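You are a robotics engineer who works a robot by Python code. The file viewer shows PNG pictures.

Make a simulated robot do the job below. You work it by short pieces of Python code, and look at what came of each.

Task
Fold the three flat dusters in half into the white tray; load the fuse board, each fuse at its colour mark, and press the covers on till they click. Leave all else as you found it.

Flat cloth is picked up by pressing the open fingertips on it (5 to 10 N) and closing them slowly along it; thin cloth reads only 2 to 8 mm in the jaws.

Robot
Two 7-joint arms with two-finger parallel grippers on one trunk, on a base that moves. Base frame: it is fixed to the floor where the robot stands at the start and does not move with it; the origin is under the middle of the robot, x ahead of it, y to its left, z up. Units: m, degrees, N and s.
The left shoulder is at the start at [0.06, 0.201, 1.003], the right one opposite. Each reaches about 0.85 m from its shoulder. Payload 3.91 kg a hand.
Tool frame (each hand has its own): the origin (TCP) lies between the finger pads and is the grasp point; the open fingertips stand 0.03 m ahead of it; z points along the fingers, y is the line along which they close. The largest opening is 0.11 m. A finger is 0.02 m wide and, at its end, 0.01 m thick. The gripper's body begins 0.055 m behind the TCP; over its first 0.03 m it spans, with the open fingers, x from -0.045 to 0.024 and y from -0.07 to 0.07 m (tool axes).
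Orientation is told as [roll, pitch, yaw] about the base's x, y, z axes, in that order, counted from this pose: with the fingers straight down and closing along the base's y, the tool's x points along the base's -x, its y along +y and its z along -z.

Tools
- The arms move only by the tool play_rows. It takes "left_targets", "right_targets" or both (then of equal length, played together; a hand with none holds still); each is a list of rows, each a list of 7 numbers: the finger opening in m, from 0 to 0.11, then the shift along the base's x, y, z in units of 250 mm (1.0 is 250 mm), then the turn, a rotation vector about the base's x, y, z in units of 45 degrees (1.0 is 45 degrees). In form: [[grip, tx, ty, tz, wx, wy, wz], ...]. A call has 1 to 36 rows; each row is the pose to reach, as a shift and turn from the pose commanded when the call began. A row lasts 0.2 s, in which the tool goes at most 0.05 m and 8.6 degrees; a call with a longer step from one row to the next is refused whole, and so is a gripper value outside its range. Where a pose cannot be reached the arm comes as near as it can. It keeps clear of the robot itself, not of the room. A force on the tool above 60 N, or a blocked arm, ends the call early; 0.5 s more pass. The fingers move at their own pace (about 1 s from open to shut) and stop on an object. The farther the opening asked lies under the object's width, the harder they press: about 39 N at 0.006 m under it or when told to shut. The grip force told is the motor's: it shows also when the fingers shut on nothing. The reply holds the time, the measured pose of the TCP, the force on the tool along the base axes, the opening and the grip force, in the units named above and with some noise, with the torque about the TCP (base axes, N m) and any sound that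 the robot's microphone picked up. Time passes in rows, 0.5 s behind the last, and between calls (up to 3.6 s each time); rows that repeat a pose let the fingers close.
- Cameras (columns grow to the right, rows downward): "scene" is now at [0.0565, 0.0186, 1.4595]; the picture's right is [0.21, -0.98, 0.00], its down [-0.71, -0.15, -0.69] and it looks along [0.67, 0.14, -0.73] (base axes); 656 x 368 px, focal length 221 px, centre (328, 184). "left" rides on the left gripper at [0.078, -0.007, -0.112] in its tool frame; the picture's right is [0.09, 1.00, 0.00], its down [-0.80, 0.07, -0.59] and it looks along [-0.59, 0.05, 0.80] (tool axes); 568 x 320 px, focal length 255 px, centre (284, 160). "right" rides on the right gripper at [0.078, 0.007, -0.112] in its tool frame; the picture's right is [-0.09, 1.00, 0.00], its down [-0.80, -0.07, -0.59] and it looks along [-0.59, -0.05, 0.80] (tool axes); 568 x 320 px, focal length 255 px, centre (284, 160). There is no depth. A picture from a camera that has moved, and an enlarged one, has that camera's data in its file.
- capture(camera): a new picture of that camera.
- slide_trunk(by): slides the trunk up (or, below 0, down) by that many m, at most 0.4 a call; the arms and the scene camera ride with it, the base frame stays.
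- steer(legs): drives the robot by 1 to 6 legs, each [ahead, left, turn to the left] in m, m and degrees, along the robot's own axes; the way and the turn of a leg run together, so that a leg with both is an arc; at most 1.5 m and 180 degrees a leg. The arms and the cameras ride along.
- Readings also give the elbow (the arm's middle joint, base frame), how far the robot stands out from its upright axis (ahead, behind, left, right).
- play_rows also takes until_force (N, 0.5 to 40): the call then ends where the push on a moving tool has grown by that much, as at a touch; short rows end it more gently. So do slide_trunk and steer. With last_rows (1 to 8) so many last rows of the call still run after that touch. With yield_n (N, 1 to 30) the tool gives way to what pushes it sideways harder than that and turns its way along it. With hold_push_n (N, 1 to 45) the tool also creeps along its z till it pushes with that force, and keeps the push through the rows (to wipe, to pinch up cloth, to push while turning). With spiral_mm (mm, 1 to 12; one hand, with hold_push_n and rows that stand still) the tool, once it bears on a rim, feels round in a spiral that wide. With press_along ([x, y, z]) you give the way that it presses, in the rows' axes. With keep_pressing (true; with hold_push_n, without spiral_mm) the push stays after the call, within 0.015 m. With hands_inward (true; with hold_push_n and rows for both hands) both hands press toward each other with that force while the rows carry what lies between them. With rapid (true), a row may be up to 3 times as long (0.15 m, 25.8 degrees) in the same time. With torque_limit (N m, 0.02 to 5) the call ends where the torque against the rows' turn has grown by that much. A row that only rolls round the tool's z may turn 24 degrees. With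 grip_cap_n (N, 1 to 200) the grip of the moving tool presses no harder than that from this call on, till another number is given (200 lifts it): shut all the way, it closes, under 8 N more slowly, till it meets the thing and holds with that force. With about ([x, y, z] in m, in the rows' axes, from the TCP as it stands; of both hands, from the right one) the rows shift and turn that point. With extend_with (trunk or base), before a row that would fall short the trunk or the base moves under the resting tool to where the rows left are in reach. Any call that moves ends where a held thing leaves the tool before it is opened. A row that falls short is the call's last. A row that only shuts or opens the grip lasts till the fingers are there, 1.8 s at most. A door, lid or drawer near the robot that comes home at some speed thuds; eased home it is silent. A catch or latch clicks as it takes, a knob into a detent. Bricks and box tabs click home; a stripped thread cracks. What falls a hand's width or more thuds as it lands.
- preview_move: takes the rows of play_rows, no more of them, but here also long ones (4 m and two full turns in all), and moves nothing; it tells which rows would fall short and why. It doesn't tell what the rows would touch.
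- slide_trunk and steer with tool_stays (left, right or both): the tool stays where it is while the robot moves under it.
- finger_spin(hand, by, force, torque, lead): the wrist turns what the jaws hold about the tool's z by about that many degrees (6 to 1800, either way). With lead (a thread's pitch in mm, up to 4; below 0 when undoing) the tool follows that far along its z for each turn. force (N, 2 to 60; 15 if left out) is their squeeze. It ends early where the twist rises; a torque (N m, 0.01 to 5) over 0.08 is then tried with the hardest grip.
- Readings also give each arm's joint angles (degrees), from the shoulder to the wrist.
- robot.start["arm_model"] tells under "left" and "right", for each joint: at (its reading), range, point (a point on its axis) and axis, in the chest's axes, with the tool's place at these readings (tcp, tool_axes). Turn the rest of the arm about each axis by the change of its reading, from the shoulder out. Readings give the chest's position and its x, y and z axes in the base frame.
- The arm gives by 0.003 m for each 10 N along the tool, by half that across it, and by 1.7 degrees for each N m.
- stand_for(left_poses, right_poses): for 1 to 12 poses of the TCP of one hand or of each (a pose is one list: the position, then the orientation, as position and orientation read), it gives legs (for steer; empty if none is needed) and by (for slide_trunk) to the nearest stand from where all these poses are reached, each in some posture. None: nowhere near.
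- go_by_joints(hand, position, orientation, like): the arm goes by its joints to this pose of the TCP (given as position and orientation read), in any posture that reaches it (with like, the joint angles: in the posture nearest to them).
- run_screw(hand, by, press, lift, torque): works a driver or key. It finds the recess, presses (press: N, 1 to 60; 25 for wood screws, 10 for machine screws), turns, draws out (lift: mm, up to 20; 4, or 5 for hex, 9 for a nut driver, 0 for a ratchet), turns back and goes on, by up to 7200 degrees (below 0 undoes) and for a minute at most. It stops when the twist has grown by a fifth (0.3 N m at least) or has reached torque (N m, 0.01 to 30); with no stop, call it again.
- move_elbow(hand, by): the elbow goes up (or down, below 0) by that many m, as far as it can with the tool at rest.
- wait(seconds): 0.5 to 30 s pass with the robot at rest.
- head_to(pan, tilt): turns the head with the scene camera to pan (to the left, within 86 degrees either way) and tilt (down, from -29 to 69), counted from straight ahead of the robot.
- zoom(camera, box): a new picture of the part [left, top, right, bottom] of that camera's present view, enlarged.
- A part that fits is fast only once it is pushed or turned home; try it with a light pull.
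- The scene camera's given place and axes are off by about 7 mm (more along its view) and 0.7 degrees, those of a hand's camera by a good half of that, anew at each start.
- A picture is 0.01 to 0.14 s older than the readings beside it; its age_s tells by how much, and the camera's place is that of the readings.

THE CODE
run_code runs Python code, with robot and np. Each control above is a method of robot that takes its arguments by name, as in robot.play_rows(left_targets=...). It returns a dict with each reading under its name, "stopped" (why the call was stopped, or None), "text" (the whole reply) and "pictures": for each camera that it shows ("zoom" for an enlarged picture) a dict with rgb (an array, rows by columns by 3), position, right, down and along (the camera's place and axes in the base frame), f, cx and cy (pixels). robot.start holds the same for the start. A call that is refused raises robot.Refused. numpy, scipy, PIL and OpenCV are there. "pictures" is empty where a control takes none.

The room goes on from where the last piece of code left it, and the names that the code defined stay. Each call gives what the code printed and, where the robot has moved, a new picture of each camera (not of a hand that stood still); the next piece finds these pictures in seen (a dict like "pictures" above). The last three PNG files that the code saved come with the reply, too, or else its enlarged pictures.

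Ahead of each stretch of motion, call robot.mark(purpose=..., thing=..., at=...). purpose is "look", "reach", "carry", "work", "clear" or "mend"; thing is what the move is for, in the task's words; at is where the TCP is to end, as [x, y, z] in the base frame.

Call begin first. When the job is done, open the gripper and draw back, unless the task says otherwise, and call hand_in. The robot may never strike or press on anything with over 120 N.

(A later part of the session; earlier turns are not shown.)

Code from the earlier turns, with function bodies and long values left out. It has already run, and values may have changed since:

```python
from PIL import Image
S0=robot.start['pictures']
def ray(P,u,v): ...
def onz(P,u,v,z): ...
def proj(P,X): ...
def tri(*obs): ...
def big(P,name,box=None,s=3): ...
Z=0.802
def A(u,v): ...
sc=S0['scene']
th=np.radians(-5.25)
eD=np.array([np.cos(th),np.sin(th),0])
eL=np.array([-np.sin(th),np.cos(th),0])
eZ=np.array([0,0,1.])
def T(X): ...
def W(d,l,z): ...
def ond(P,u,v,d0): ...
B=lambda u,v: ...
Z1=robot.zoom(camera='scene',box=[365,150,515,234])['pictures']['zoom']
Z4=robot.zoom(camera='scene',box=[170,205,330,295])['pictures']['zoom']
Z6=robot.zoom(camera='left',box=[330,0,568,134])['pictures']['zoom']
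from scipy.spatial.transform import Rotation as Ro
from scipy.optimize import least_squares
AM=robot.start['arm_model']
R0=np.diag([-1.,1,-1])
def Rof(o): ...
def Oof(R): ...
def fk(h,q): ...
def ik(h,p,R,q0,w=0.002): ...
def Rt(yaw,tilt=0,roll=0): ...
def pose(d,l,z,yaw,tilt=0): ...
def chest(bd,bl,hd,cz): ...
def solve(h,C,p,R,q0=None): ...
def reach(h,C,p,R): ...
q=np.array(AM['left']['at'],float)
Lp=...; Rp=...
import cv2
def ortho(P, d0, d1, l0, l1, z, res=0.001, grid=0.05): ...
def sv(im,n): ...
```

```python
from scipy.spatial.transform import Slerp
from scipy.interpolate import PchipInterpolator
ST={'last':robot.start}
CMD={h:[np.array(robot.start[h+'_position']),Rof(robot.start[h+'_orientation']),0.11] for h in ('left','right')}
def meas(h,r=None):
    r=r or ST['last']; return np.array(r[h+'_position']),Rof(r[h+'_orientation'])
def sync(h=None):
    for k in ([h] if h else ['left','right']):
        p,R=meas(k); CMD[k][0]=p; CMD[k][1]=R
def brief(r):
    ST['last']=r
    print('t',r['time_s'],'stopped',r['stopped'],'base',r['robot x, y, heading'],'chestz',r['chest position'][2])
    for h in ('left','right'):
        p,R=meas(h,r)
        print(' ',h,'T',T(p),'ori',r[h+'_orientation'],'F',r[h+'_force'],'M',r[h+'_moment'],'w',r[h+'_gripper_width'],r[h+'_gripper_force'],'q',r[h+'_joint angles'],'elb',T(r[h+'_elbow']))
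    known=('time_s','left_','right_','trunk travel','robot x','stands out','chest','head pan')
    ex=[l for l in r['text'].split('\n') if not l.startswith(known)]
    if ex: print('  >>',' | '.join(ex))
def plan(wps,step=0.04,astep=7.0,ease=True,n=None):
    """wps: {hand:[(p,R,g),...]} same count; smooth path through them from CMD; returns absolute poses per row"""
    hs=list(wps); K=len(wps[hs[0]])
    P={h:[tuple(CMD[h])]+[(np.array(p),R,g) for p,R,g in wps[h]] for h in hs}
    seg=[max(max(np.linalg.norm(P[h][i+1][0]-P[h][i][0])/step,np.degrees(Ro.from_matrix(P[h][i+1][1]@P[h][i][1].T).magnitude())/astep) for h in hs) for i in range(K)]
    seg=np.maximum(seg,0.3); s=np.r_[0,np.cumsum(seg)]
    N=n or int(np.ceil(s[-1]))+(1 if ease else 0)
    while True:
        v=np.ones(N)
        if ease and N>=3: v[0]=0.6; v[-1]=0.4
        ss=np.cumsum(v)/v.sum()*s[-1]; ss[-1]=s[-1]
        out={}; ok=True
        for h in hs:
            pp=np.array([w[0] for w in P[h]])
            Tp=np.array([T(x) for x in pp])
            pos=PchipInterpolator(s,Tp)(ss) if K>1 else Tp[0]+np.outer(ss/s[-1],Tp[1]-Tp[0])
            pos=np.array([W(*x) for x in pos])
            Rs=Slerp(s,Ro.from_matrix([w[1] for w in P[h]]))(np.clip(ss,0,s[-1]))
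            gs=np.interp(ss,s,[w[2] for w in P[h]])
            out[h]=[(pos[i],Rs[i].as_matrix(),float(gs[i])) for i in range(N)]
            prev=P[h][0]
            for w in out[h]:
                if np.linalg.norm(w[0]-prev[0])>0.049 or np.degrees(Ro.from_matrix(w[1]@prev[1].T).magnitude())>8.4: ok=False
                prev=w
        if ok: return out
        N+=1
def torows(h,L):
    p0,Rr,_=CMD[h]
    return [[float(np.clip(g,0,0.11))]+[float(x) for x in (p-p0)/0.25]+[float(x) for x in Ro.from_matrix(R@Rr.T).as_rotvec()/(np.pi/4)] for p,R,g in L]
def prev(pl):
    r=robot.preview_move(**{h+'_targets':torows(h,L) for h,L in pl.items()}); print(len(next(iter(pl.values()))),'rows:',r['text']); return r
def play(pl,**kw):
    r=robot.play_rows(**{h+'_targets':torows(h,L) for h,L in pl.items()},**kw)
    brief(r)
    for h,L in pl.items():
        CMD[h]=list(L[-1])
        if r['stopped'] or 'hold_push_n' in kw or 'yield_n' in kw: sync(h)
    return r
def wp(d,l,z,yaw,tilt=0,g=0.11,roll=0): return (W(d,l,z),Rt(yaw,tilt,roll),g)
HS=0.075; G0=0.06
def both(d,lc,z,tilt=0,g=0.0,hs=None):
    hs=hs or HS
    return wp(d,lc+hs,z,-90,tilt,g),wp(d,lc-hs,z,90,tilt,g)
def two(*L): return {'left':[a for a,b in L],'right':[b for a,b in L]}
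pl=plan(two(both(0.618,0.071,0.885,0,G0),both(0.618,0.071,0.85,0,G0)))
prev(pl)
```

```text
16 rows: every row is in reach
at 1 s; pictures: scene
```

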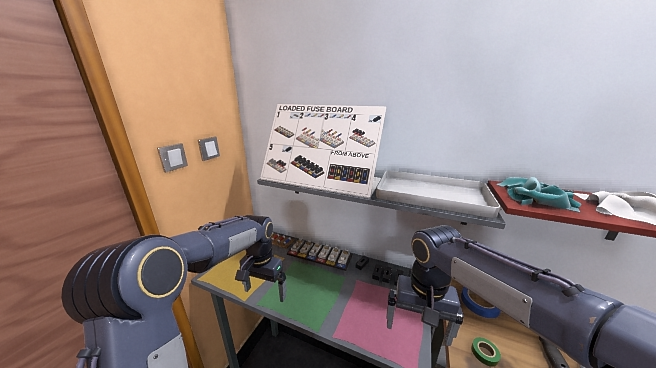

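```python
robot.mark(purpose='reach',thing='pink duster',at=list(W(0.618,0.071,0.832)))
r=play(pl)
PA=r['pictures']
print(PA.keys())
```

```text
t 5.8 stopped None base [0.003, 0.0004, 0.1] chestz 1.0023
  left T [0.6171 0.1456 0.8513] ori [0.2, 0.0, -95.3] F [0.0, 0.1, -0.1] M [-0.02, -0.01, 0.0] w 0.0589 0.1 q [-6.4, 63.2, 14.0, 54.6, -34.0, 71.2, -68.4] elb [0.3382 0.254  1.157 ]
  right T [ 0.6171 -0.0043  0.8509] ori [0.3, -0.1, 84.8] F [-0.1, 0.2, -0.1] M [-0.02, -0.02, 0.01] w 0.0612 0.0 q [-9.2, 63.1, 13.4, 56.7, -33.2, 70.4, -54.7] elb [ 0.3755 -0.1744  1.163 ]
  >> left joints allow a turn about the tool's z of: [110.0, -270.0] | right joints allow a turn about the tool's z of: [260.0, -120.0]
dict_keys([])
at 6 s; pictures: scene, right, left
```

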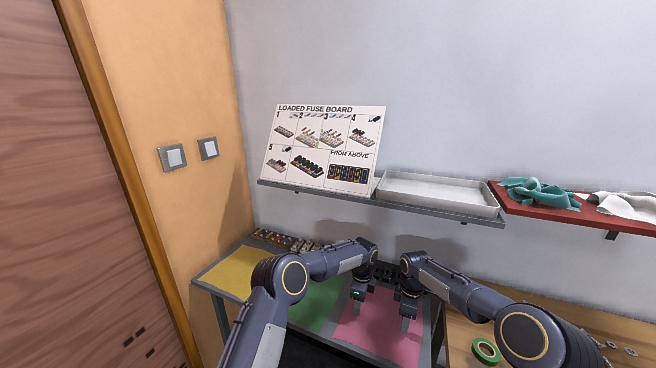

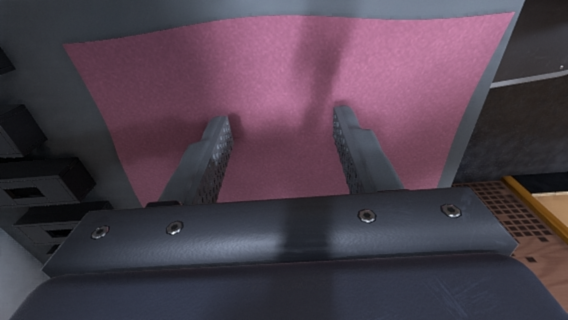

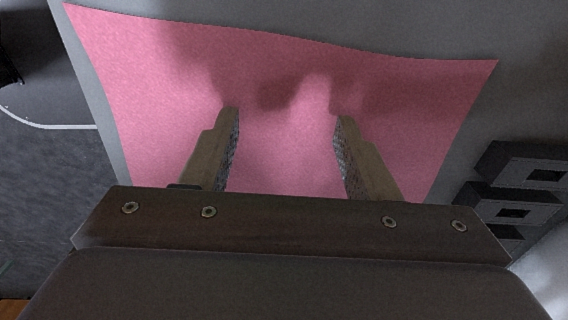

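```python
PA=dict(seen)
print([T(onz(PA['right'],u,v,Z)) for u,v in [(63,44),(515,12)]],[T(onz(PA['left'],u,v,Z)) for u,v in [(62,3),(498,60)]])
print(tri((PA['right'],515,12),(S0['right'],261,79)),tri((PA['left'],62,3),(S0['left'],92,68),(S0['right'],443,83)))
sv(np.hstack([ortho(PA['left'],0.45,0.9,-0.1,0.25,Z,0.0008),ortho(PA['right'],0.45,0.9,-0.1,0.25,Z,0.0008)]),'a.png')
Z7=robot.zoom(camera='scene',box=[235,205,345,267])['pictures']['zoom']
sv(Z7['rgb'],'b.png')
sv(ortho(PA['scene'],0.45,0.92,0.35,0.85,Z,0.0008),'c.png')
```

```text
[array([ 0.7421, -0.0601,  0.802 ]), array([ 0.4861, -0.0536,  0.802 ])] [array([0.4928, 0.2006, 0.802 ]), array([0.7451, 0.1927, 0.802 ])]
(array([ 0.4791, -0.0972,  0.8017]), [array([-0.8,  1.3]), array([-0.4, -0.1])]) (array([0.5069, 0.1548, 0.8001]), [array([-1.6, -0.5]), array([0.5, 1.3]), array([-0.5, -0.7])])
at 6 s; pictures: a.png, b.png, c.png
```

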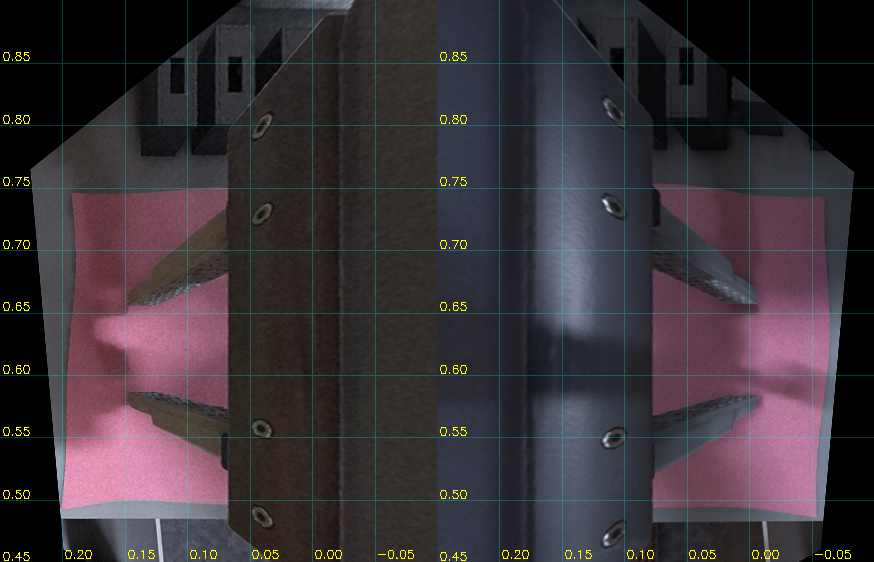

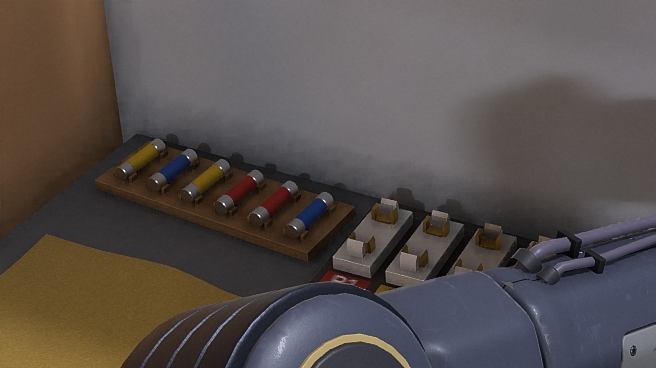

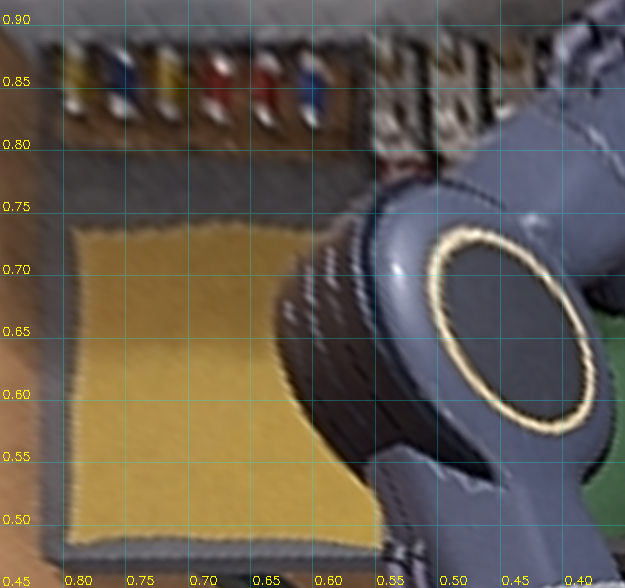

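```python
pl=plan({'left':[wp(0.6205,0.146,0.826,-90,0,G0)],'right':[wp(0.617,-0.004,0.826,90,0,G0)]},step=0.006,ease=False)
r=play(pl,until_force=3)
def pinch(f=7,g0=G0,n=10):
    gs=[g0,g0]+list(np.linspace(g0,0,n+1)[1:])+[0]
    pl={h:[(CMD[h][0],CMD[h][1],g) for g in gs] for h in ('left','right')}
    return play(pl,hold_push_n=f)
if r['stopped']:
    robot.mark(purpose='work',thing='pink duster',at=list(CMD['left'][0]))
    r=pinch()
```

```text
t 7.4 stopped stopped in row 5 (left hand): the force on the tool changed by as much as was asked; the commanded pose now lies on the row's line, as far along as the tool got base [0.003, 0.0004, 0.1] chestz 1.0022
  left T [0.6192 0.1452 0.8321] ori [0.1, 0.0, -95.3] F [0.1, 0.3, 0.8] M [0.03, 0.0, -0.01] w 0.0589 0.0 q [-6.0, 65.1, 13.5, 54.2, -34.3, 69.6, -68.4] elb [0.3433 0.2525 1.147 ]
  right T [ 0.6166 -0.0044  0.8318] ori [0.2, -0.1, 84.7] F [0.1, 0.0, 0.2] M [0.0, 0.0, 0.0] w 0.0581 0.0 q [-8.7, 64.5, 12.9, 57.6, -33.5, 68.1, -54.4] elb [ 0.3785 -0.1741  1.155 ]
  >> left joints allow a turn about the tool's z of: [110.0, -270.0] | right joints allow a turn about the tool's z of: [260.0, -130.0] | stopped in row 5 (left hand): the force on the tool changed by as much as was asked; the commanded pose now lies on the row's line, as far along as the tool got
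t 9.2 stopped stopped in row 4 (right hand): the held thing left the tool; the commanded pose is now the measured one base [0.003, 0.0004, 0.1] chestz 1.002
  left T [0.6195 0.1447 0.8322] ori [0.0, 0.1, -95.3] F [-0.1, 0.5, 0.6] M [0.02, -0.03, 0.01] w 0.0456 0.3 q [-6.1, 65.3, 13.5, 53.9, -34.3, 69.8, -68.5] elb [0.3434 0.2515 1.146 ]
  right T [ 0.6165 -0.0047  0.8315] ori [0.1, -0.2, 84.7] F [0.1, 0.0, 1.1] M [0.0, -0.03, 0.01] w 0.0449 0.0 q [-8.7, 64.4, 12.8, 57.7, -33.5, 67.8, -54.3] elb [ 0.3785 -0.1741  1.155 ]
  >> left joints allow a turn about the tool's z of: [110.0, -270.0] | right joints allow a turn about the tool's z of: [260.0, -130.0] | stopped in row 4 (right hand): the held thing left the tool; the commanded pose is now the measured one
at 9 s; pictures: scene, right, left
```

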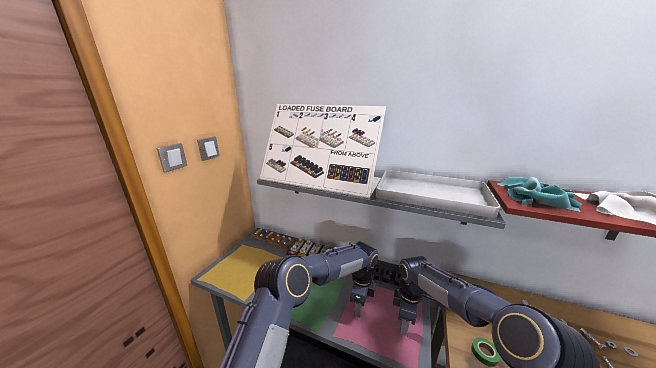

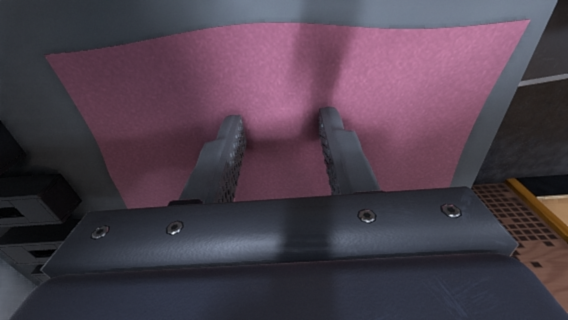

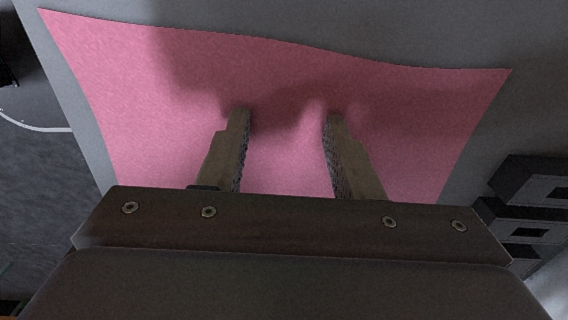

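```python
PB=dict(seen)
print([T(onz(PB['right'],u,v,Z)) for u,v in [(46,55),(530,20)]],[T(onz(PB['left'],u,v,Z)) for u,v in [(37,8),(511,69)]])
a=robot.zoom(camera='left',box=[160,20,420,200]);a=robot.zoom(camera='right',box=[160,10,420,200])
```

```text
[array([ 0.7382, -0.059 ,  0.802 ]), array([ 0.4923, -0.0532,  0.802 ])] [array([0.4959, 0.1994, 0.802 ]), array([0.7411, 0.1918, 0.802 ])]
at 9 s; pictures: 039_zoom.png, 040_zoom.png
```

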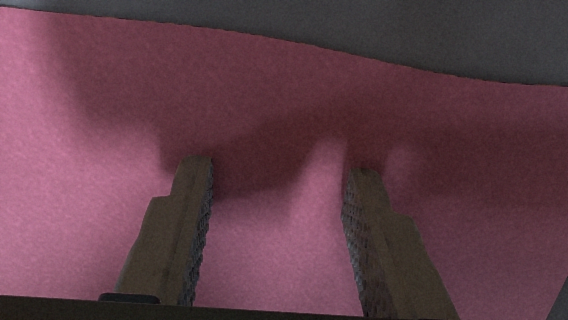

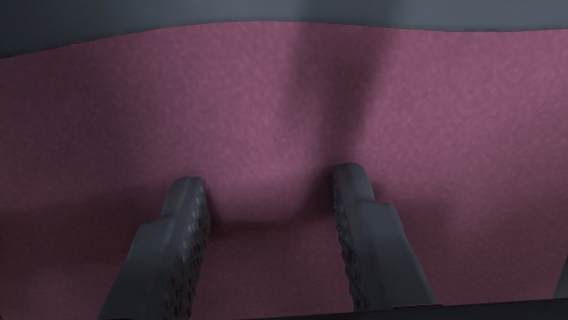

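```python
def still(gs,hs=('left','right'),dz=0):
    return {h:[(CMD[h][0]+[0,0,dz],CMD[h][1],g) for g in gs] for h in hs}
r=play(still([0.045,0.045],dz=-0.002))
if min(r['left_force'][2],r['right_force'][2])>4:
    r=play(still(list(np.linspace(0.045,0,8)[1:])+[0]))
```

```text
t 10.1 stopped None base [0.003, 0.0004, 0.1] chestz 1.0024
  left T [0.6195 0.1448 0.832 ] ori [0.0, -0.1, -95.4] F [0.2, -0.8, 3.5] M [-0.02, -0.02, 0.02] w 0.0433 1.5 q [-6.0, 65.4, 13.5, 53.8, -34.2, 69.7, -68.7] elb [0.3444 0.2516 1.146 ]
  right T [ 0.6165 -0.0048  0.8314] ori [0.0, -0.2, 84.7] F [0.5, 0.3, 3.6] M [0.0, -0.02, 0.01] w 0.0433 1.6 q [-8.7, 64.4, 12.8, 57.7, -33.5, 67.7, -54.3] elb [ 0.3785 -0.1741  1.155 ]
  >> left joints allow a turn about the tool's z of: [110.0, -270.0] | right joints allow a turn about the tool's z of: [260.0, -130.0]
at 10 s; pictures: scene
```

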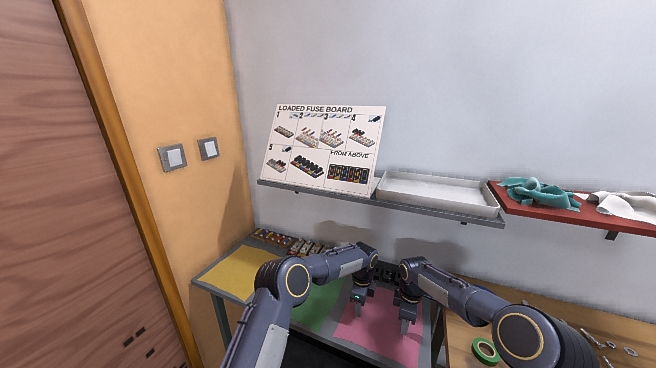

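```python
r=play(still([0.043]+list(np.linspace(0.043,0,8)[1:])+[0],dz=-0.002))
```

```text
t 17.8 stopped None base [0.003, 0.0004, 0.1] chestz 1.0024
  left T [0.6195 0.1447 0.8319] ori [0.1, -0.1, -95.3] F [-0.8, 0.7, 7.5] M [0.04, 0.0, -0.01] w 0.002 38.5 q [-6.0, 65.5, 13.5, 53.7, -34.2, 69.6, -68.6] elb [0.3444 0.2516 1.146 ]
  right T [ 0.6168 -0.0041  0.8313] ori [-0.1, -0.2, 84.6] F [-0.1, 0.1, 7.8] M [-0.03, 0.04, -0.01] w 0.0051 4.1 q [-8.7, 64.6, 12.8, 57.6, -33.5, 67.7, -54.3] elb [ 0.3795 -0.174   1.155 ]
  >> left joints allow a turn about the tool's z of: [110.0, -270.0] | right joints allow a turn about the tool's z of: [260.0, -130.0]
at 18 s; pictures: scene, right, left
```

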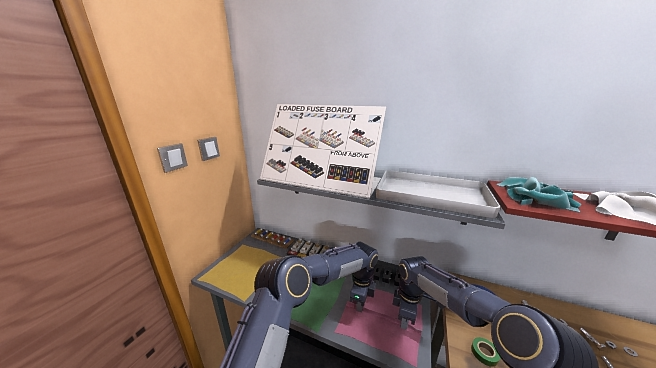

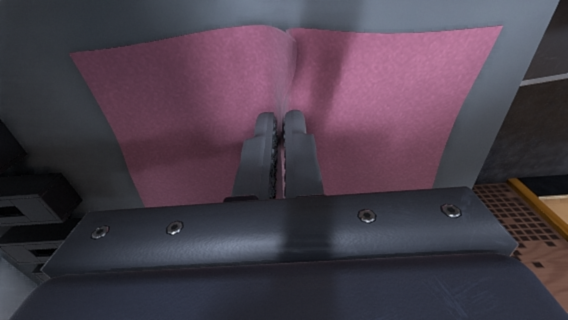

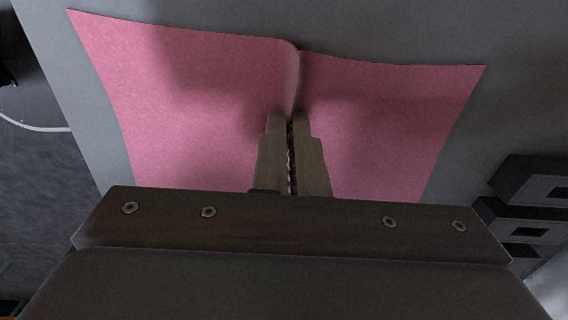

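```python
PB=dict(seen)
print([T(onz(PB['right'],u,v,Z)) for u,v in [(69,53),(502,26)]],[T(onz(PB['left'],u,v,Z)) for u,v in [(66,9),(487,65)]])
robot.mark(purpose='carry',thing='pink duster',at=list(W(0.735,-0.01,1.26)))
pl=plan(two(both(0.612,0.071,0.90),both(0.56,0.06,1.0,10)),step=0.025)
prev(pl)
r=play(pl)
```

```text
[array([ 0.7258, -0.0583,  0.802 ]), array([ 0.5055, -0.0509,  0.802 ])] [array([0.5102, 0.2004, 0.802 ]), array([0.7265, 0.1927, 0.802 ])]
9 rows: every row is in reach
t 20.2 stopped None base [0.003, 0.0004, 0.1] chestz 1.0023
  left T [0.5602 0.1351 0.9996] ori [10.1, -0.2, -95.3] F [0.1, 0.2, 0.0] M [-0.05, 0.05, -0.02] w 0.002 39.2 q [-11.4, 39.8, 15.5, 72.3, -33.3, 70.1, -61.9] elb [0.248  0.2738 1.261 ]
  right T [ 0.5603 -0.0149  0.9993] ori [-9.9, 0.1, 84.6] F [-0.1, 0.0, 0.2] M [0.03, 0.04, 0.01] w 0.002 38.7 q [-15.4, 39.6, 13.6, 74.0, -34.1, 70.7, -47.8] elb [ 0.2886 -0.2115  1.267 ]
  >> left joints allow a turn about the tool's z of: [120.0, -280.0] | right joints allow a turn about the tool's z of: [270.0, -130.0]
at 20 s; pictures: scene, right, left
```

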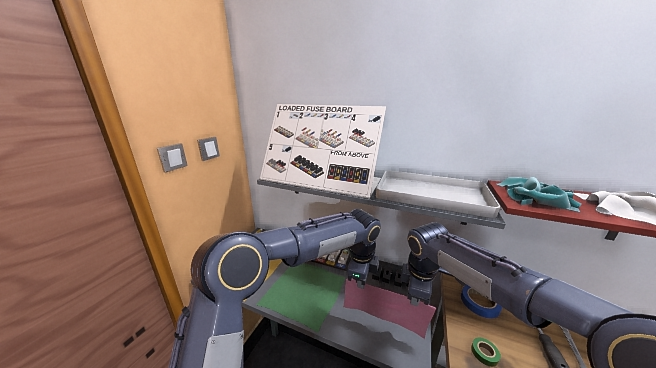

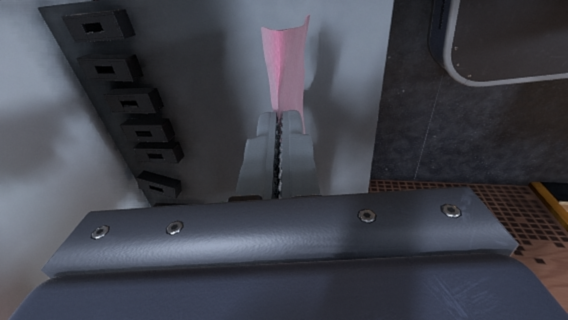

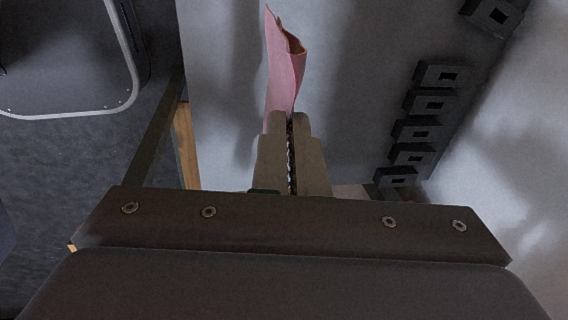

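```python
PC=dict(seen)
for z in (0.15,0.2,0.25,0.3,0.35):
    print(z,'R front',onz(PC['right'],446,20,z),'side',onz(PC['right'],520,83,z),'L front',onz(PC['left'],126,30,z),'side',onz(PC['left'],50,117,z),'bumper',onz(PC['right'],430,30,z))
a=robot.zoom(camera='scene',box=[330,255,450,345])
a=robot.zoom(camera='left',box=[200,0,380,130])
a=robot.zoom(camera='right',box=[200,0,380,130])
```

```text
0.15 R front [0.2156 0.0497 0.15  ] side [-0.0417  0.2798  0.15  ] L front [0.2157 0.0011 0.15  ] side [-0.1378 -0.2712  0.15  ] bumper [0.2571 0.0715 0.15  ]
0.2 R front [0.2317 0.0397 0.2   ] side [-0.0122  0.2578  0.2   ] L front [0.2332 0.0097 0.2   ] side [-0.1019 -0.2485  0.2   ] bumper [0.271  0.0604 0.2   ]
0.25 R front [0.2478 0.0298 0.25  ] side [0.0173 0.2358 0.25  ] L front [0.2507 0.0182 0.25  ] side [-0.0659 -0.2257  0.25  ] bumper [0.285  0.0493 0.25  ]
0.3 R front [0.2639 0.0198 0.3   ] side [0.0469 0.2139 0.3   ] L front [0.2682 0.0268 0.3   ] side [-0.03  -0.203  0.3  ] bumper [0.2989 0.0381 0.3   ]
0.35 R front [0.2799 0.0098 0.35  ] side [0.0764 0.1919 0.35  ] L front [0.2857 0.0353 0.35  ] side [ 0.006  -0.1802  0.35  ] bumper [0.3128 0.027  0.35  ]
at 22 s; pictures: 048_zoom.png, 049_zoom.png, 050_zoom.png
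```

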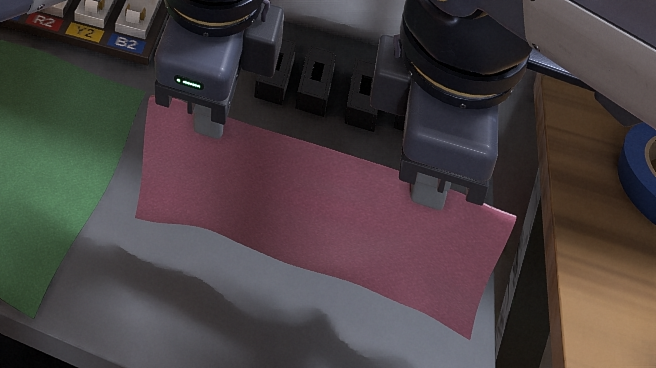

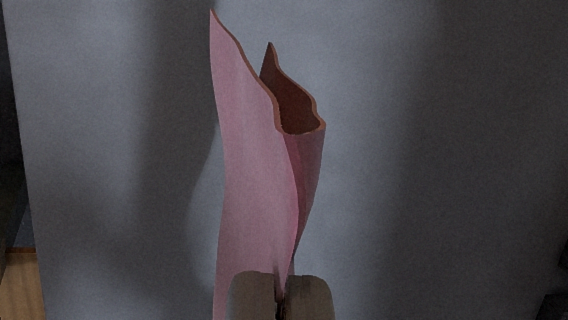

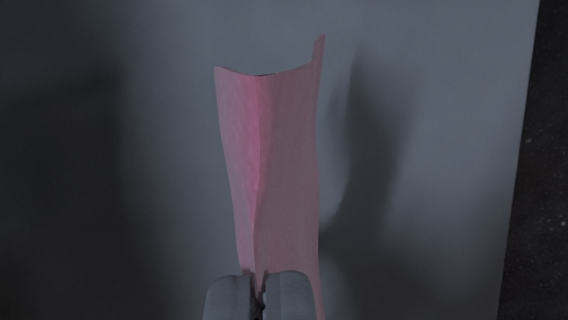

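```python
print('leg R foot',T(onz(S0['right'],285,19,0)),'leg L foot',T(onz(S0['left'],364,37,0)),T(onz(S0['right'],473,22,0)),T(onz(sc,245,262,0)))
print('bench leg top',T(onz(sc,405,300,0.84)),'leftcam',T(onz(PC['left'],150,125,0)))
qn={h:np.array(ST['last'][h+'_joint angles']) for h in ('left','right')}
for bd,bl,hd in [(0.2,0.235,-12),(0.22,0.235,-12),(0.2,0.25,-20),(0.22,0.25,-20)]:
    C=chest(bd,bl,hd,1.142); print('stand',bd,bl,hd)
    for d,z,t in [(0.58,1.38,40),(0.82,1.36,45),(0.73,1.255,40)]:
        for h,w in zip(('left','right'),both(d,-0.01,z,t)):
            q,e,ea,pts=solve(h,C,w[0],w[1],qn[h]); print('  ',d,z,h,q.round(0),round(e,4),round(ea,1),'elb',T(pts[3]).round(2),'wr',T(pts[5]).round(2))
```

```text
leg R foot [ 0.5188 -0.0167  0.    ] leg L foot [0.5166 0.7305 0.    ] [0.5272 0.7372 0.    ] [0.5046 0.7525 0.    ]
bench leg top [ 0.2783 -0.1148  0.84  ] leftcam [ 0.1637 -0.4023  0.    ]
stand 0.2 0.235 -12
   0.58 1.38 left [-54.  32.  15.  64. -55.  94. -17.] 0.0 0.0 elb [0.39 0.36 1.46] wr [0.45 0.06 1.54]
   0.58 1.38 right [-15.  -7.   2.  87. -20.  66. -89.] 0.0 0.0 elb [ 0.15 -0.09  1.45] wr [ 0.45 -0.08  1.54]
   0.82 1.36 left [-40.  54.   3.  28. -51.  80. -45.] 0.0 0.0 elb [0.48 0.28 1.39] wr [0.68 0.06 1.5 ]
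   0.82 1.36 right [ -4.  33.  21.  47. -33.  62. -87.] 0.0 0.0 elb [ 0.38 -0.1   1.41] wr [ 0.68 -0.08  1.51]
   0.73 1.255 left [-40.  41.   7.  69. -56.  70. -20.] 0.0 0.0 elb [0.45 0.34 1.43] wr [0.6  0.06 1.41]
   0.73 1.255 right [  4.  17.  18.  84. -29.  45. -83.] 0.0 0.0 elb [ 0.29 -0.11  1.44] wr [ 0.6  -0.08  1.41]
stand 0.22 0.235 -12
   0.58 1.38 left [-56.  31.  16.  66. -55.  95. -15.] 0.0 0.0 elb [0.41 0.37 1.46] wr [0.45 0.06 1.54]
   0.58 1.38 right [-17. -11.   1.  89. -21.  67. -89.] 0.0 0.0 elb [ 0.15 -0.09  1.45] wr [ 0.45 -0.08  1.54]
   0.82 1.36 left [-41.  50.   4.  35. -52.  79. -41.] 0.0 0.0 elb [0.49 0.3  1.41] wr [0.68 0.06 1.5 ]
   0.82 1.36 right [ -2.  29.  21.  53. -33.  60. -86.] 0.0 0.0 elb [ 0.37 -0.1   1.42] wr [ 0.68 -0.08  1.51]
   0.73 1.255 left [-41.  39.   8.  72. -56.  70. -17.] 0.0 0.0 elb [0.47 0.35 1.44] wr [0.6  0.06 1.41]
   0.73 1.255 right [  3.  14.  16.  89. -27.  43. -84.] 0.0 0.0 elb [ 0.29 -0.11  1.45] wr [ 0.6  -0.08  1.41]
stand 0.2 0.25 -20
   0.58 1.38 left [-51.  29.  14.  66. -56.  96. -14.] 0.0 0.0 elb [0.41 0.37 1.46] wr [0.45 0.06 1.54]
   0.58 1.38 right [-11.   0.  10.  82. -17.  64. -93.] 0.0 0.0 elb [ 0.15 -0.07  1.46] wr [ 0.45 -0.08  1.54]
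   0.82 1.36 left [-35.  47.   2.  37. -53.  79. -40.] 0.0 0.0 elb [0.49 0.3  1.41] wr [0.68 0.06 1.5 ]
   0.82 1.36 right [-12.  44.  22.  34. -34.  67. -92.] 0.0 0.0 elb [ 0.39 -0.08  1.39] wr [ 0.68 -0.08  1.51]
   0.73 1.255 left [-36.  36.   6.  73. -57.  71. -16.] 0.0 0.0 elb [0.47 0.35 1.44] wr [0.6  0.06 1.41]
   0.73 1.255 right [  1.  26.  24.  77. -33.  47. -84.] 0.0 0.0 elb [ 0.29 -0.11  1.43] wr [ 0.6  -0.08  1.41]
stand 0.22 0.25 -20
   0.58 1.38 left [-53.  28.  15.  68. -55.  98. -11.] 0.0 0.0 elb [0.43 0.37 1.47] wr [0.45 0.06 1.54]
   0.58 1.38 right [-14.  -3.   7.  85. -17.  65. -94.] 0.0 0.0 elb [ 0.15 -0.07  1.46] wr [ 0.45 -0.08  1.54]
   0.82 1.36 left [-36.  44.   3.  43. -54.  79. -36.] 0.0 0.0 elb [0.5  0.31 1.42] wr [0.68 0.06 1.5 ]
   0.82 1.36 right [ -9.  39.  23.  42. -34.  64. -90.] 0.0 0.0 elb [ 0.38 -0.09  1.4 ] wr [ 0.68 -0.08  1.51]
   0.73 1.255 left [-37.  35.   8.  76. -58.  72. -13.] 0.0 0.0 elb [0.48 0.35 1.44] wr [0.6  0.06 1.41]
   0.73 1.255 right [  2.  22.  23.  81. -31.  46. -84.] 0.0 0.0 elb [ 0.29 -0.11  1.43] wr [ 0.6  -0.08  1.41]
at 22 s; pictures: none, as the robot has not moved
```

```python
def vline(*obs):
    A=[];b=[]
    for P,u,v in obs:
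        o,d=ray(P,u,v); n=np.array([-d[1],d[0]]); n/=np.linalg.norm(n); A.append(n); b.append(n@o[:2])
    x=np.linalg.lstsq(np.array(A),np.array(b),rcond=None)[0]; return np.r_[x,0]
X=vline((PC['left'],150,140),(sc,390,322)); print(X,T(X))
big(PC['left'],'a.png',(0,0,284,200),4)
big(sc,'b.png',(330,250,530,368),5)
big(PC['right'],'c.png',(330,0,568,200),4)
```

```text
[ 0.3124 -0.1857  0.    ] [ 0.3281 -0.1563  0.    ]
at 22 s; pictures: a.png, b.png, c.png
```

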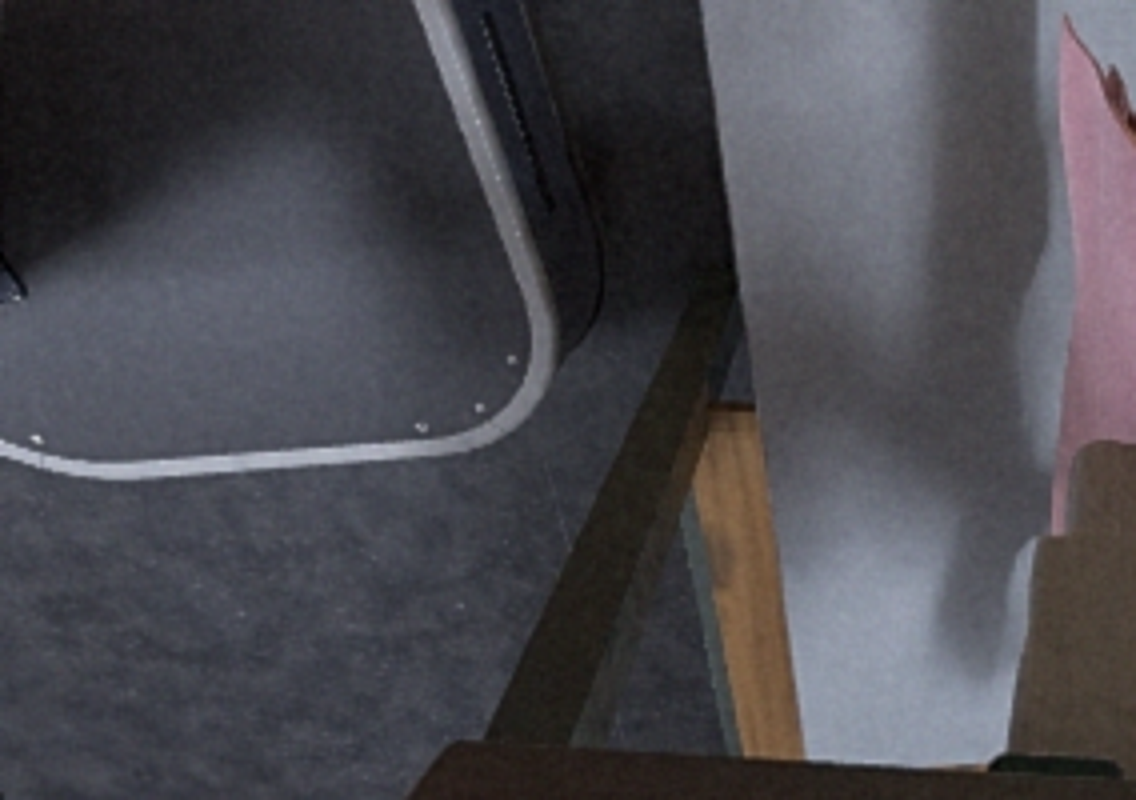

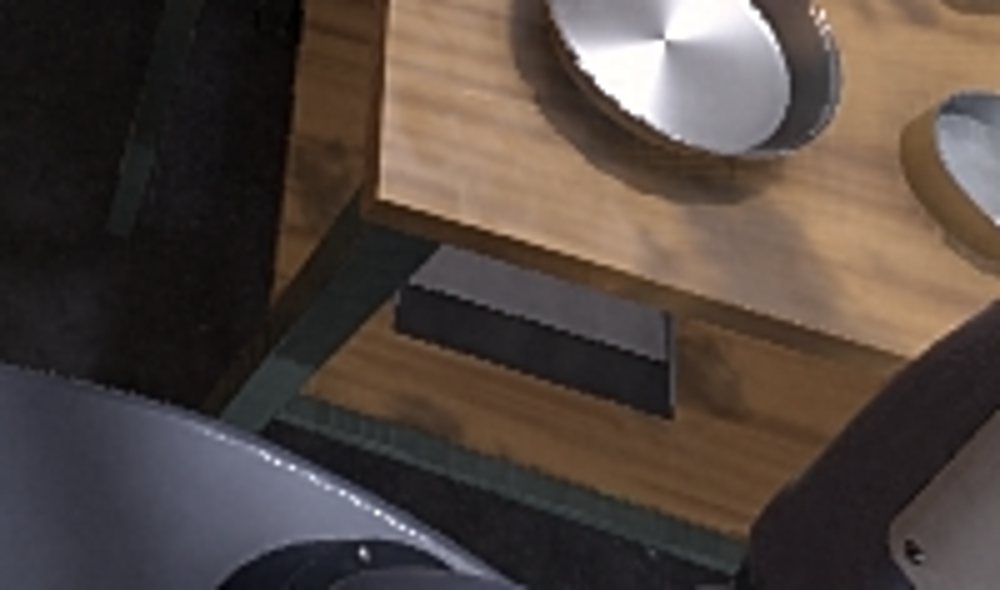

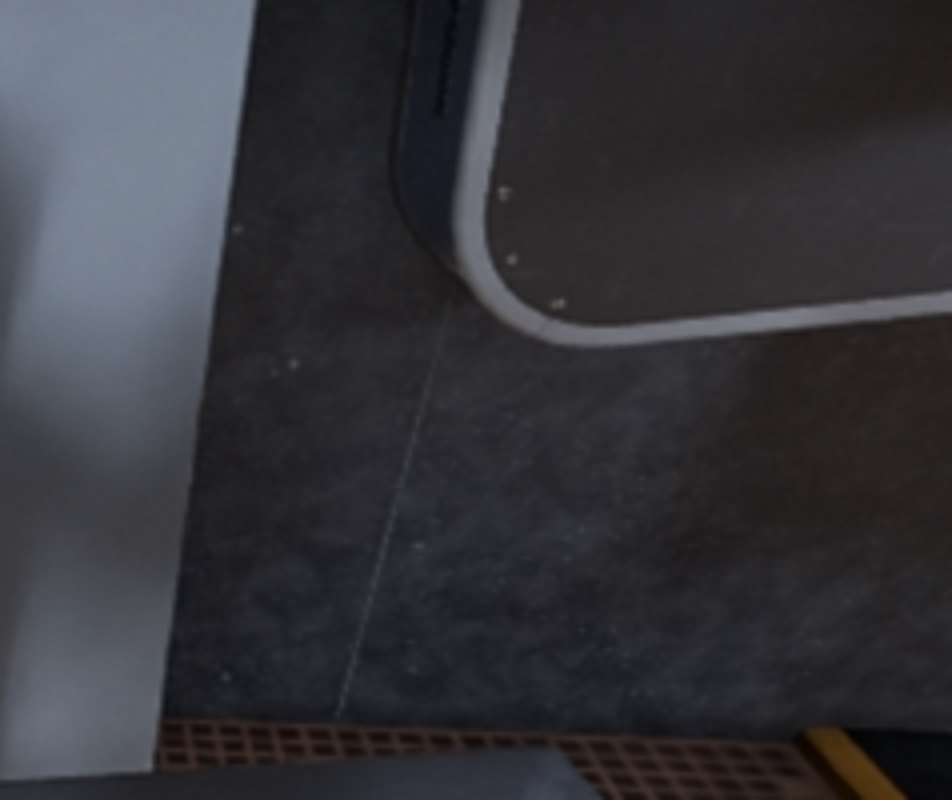

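```python
def basepose():
    x,y,h=ST['last']['robot x, y, heading']; return np.array([x,y]),np.radians(h)
def R2(a): return np.array([[np.cos(a),-np.sin(a)],[np.sin(a),np.cos(a)]])
def legs_to(*stands):
    p,h=basepose(); out=[]
    for d,l,hd in stands:
        q=W(d,l,0)[:2]; h2=th+np.radians(hd); a=h2-h
        disp=R2(-h)@(q-p)
        V=np.eye(2) if abs(a)<1e-4 else np.array([[np.sin(a)/a,-(1-np.cos(a))/a],[(1-np.cos(a))/a,np.sin(a)/a]])
        ab=np.linalg.solve(V,disp); out.append([float(ab[0]),float(ab[1]),float(np.degrees(a))]); p,h=q,h2
    return out
def before_drive(w,stand,dz=0):
    """pose that, riding along, becomes w at the stand"""
    p,h=basepose(); q=W(stand[0],stand[1],0)[:2]; a=h-(th+np.radians(stand[2]))
    Rz=Ro.from_euler('z',a).as_matrix()
    return (Rz@(w[0]-np.r_[q,0])+np.r_[p,0]-[0,0,dz],Rz@w[1],w[2])
SA=(0.21,0.24,-13)
wl,wr=[before_drive(w,SA,0.14) for w in both(0.585,-0.01,1.39,40)]
print(T(wl[0]),T(wr[0]))
m=both(0.50,0.0,1.10,25)
m=[(a[0],Slerp([0,1],Ro.from_matrix([CMD[h][1],b[1]]))(0.45).as_matrix(),0) for a,b,h in zip(m,(wl,wr),('left','right'))]
m[0]=(CMD['left'][0]*.55+wl[0]*.45,m[0][1],0); m[1]=(CMD['right'][0]*.55+wr[0]*.45,m[1][1],0)
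pl=plan(two(m,(wl,wr)),step=0.035)
print([round(np.linalg.norm(a[0]-b[0]),4) for a,b in zip(pl['left'],pl['right'])])
rr=prev(pl); print(legs_to((0.04,0.17,0),SA))
```

```text
[ 0.414  -0.0474  1.25  ] [ 0.4612 -0.1897  1.25  ]
[np.float64(0.1496), np.float64(0.149), np.float64(0.1485), np.float64(0.1482), np.float64(0.1481), np.float64(0.1481), np.float64(0.1483), np.float64(0.1486), np.float64(0.1491), np.float64(0.1497), np.float64(0.15)]
11 rows: every row is in reach
[[0.0449277350348874, 0.16747439023466965, -5.3500000000000005], [0.1613288205151437, 0.08898532825112704, -13.0]]
at 22 s; pictures: scene
```

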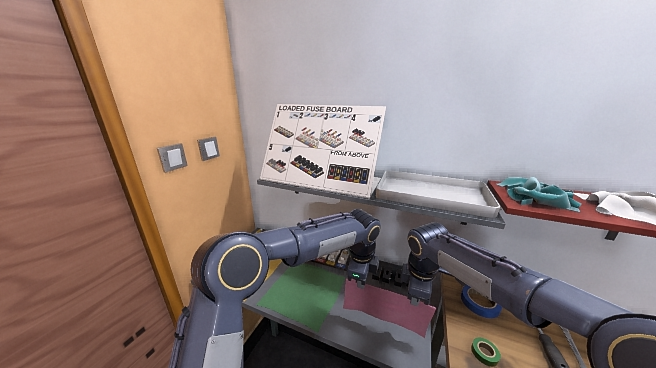

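```python
r=play(pl)
assert not r['stopped']
up=r['trunk travel left (down, up)'][1]; print('up',up)
r=robot.slide_trunk(by=min(0.14,up)); brief(r); sync()
assert not r['stopped']
r=robot.head_to(pan=-5,tilt=42); ST['last']=r
PD=robot.capture(camera='scene')['pictures']['scene']
PDz=robot.zoom(camera='scene',box=[250,90,430,191])['pictures']['zoom']
r=robot.steer(legs=legs_to((0.04,0.17,0),SA)); brief(r); sync()
```

```text
t 25.5 stopped None base [0.003, 0.0004, 0.1] chestz 1.0023
  left T [ 0.4136 -0.0467  1.2487] ori [39.8, 0.0, -77.0] F [-0.1, -0.2, -0.1] M [0.01, 0.03, -0.01] w 0.002 39.4 q [-55.6, 31.5, 13.6, 62.2, -54.2, 95.5, -17.6] elb [0.1444 0.177  1.323 ]
  right T [ 0.4614 -0.1893  1.2498] ori [-40.3, 0.0, 103.0] F [-0.5, -0.7, 0.1] M [0.09, 0.0, 0.05] w 0.002 38.9 q [-2.9, -7.0, 13.3, 84.9, -17.4, 66.5, -91.6] elb [ 0.048  -0.3149  1.317 ]
  >> left joints allow a turn about the tool's z of: [160.0, -200.0] | right joints allow a turn about the tool's z of: [270.0, -80.0]
up 0.143
t 27.9 stopped None base [0.003, 0.0004, 0.1] chestz 1.1417
  left T [ 0.4141 -0.0476  1.3887] ori [39.8, 0.0, -76.9] F [-0.1, 0.0, 0.0] M [-0.01, 0.03, -0.03] w 0.002 39.3 q [-54.9, 31.8, 15.1, 61.9, -54.9, 96.0, -17.4] elb [0.1464 0.1771 1.462 ]
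  right T [ 0.4614 -0.1898  1.3888] ori [-40.3, 0.0, 103.0] F [-0.3, -0.7, 0.1] M [0.08, 0.03, 0.04] w 0.002 38.8 q [-1.6, -7.2, 14.3, 85.1, -17.1, 66.3, -91.9] elb [ 0.047 -0.315  1.457]
t 32.4 stopped None base [0.2304, 0.2194, -18.2] chestz 1.1417
  left T [0.5862 0.0646 1.3893] ori [39.9, 0.0, -95.0] F [-0.1, 0.1, 0.0] M [-0.03, 0.02, 0.01] w 0.002 39.1 q [-54.9, 31.7, 15.0, 61.9, -54.9, 96.0, -17.5] elb [0.4026 0.3614 1.462 ]
  right T [ 0.587  -0.0854  1.3891] ori [-40.2, 0.0, 85.0] F [-0.6, -0.5, 0.2] M [0.04, -0.02, 0.08] w 0.002 39.7 q [-1.6, -7.1, 14.3, 84.9, -17.1, 66.5, -92.0] elb [ 0.1545 -0.0752  1.457 ]
at 32 s; pictures: scene, right, left, 057_zoom.png
```

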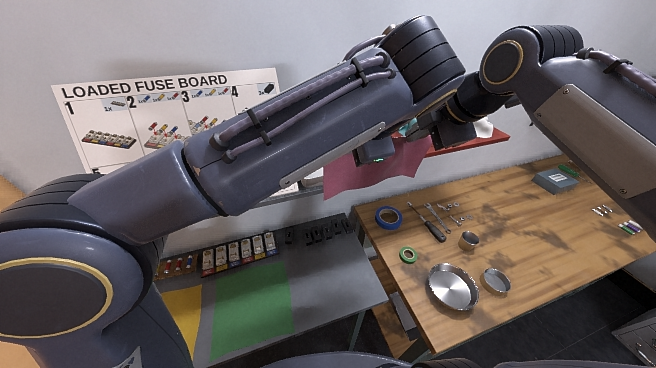

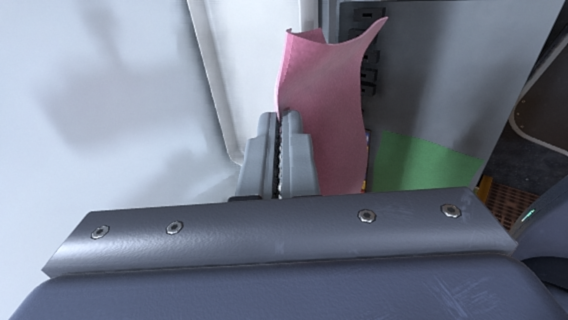

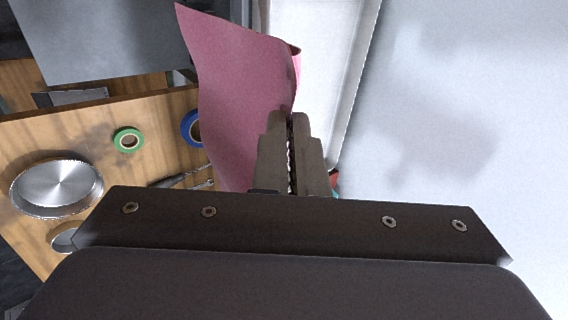

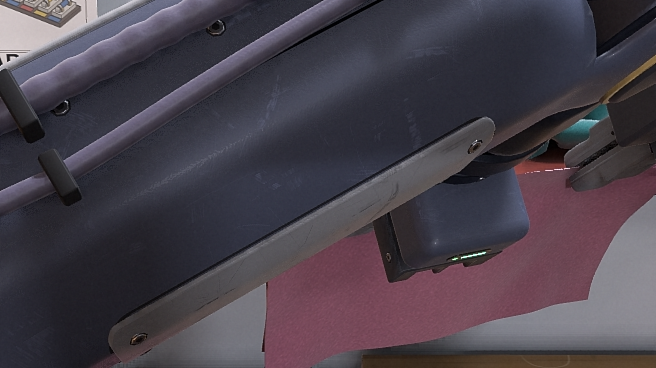

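```python
PE=dict(seen)
ZL=robot.zoom(camera='left',box=[150,0,470,200])['pictures']['zoom']
ZR=robot.zoom(camera='right',box=[120,0,440,200])['pictures']['zoom']
big(ZL,'a.png',None,2);big(ZR,'b.png',None,2);big(Z1,'c.png',None,2)
print({a:b for a,b in ZL.items() if a!='rgb'},ZL['rgb'].shape)
```

```text
{'position': array([0.521 , 0.096 , 1.4708]), 'right': array([0.7693, 0.0206, 0.6387]), 'down': array([-0.396 , -0.769 ,  0.5018]), 'along': array([ 0.5015, -0.6389, -0.5833]), 'f': 407.6, 'cx': 242.4, 'cy': 256.0, 'age_s': 0.049} (320, 568, 3)
at 35 s; pictures: a.png, b.png, c.png
```

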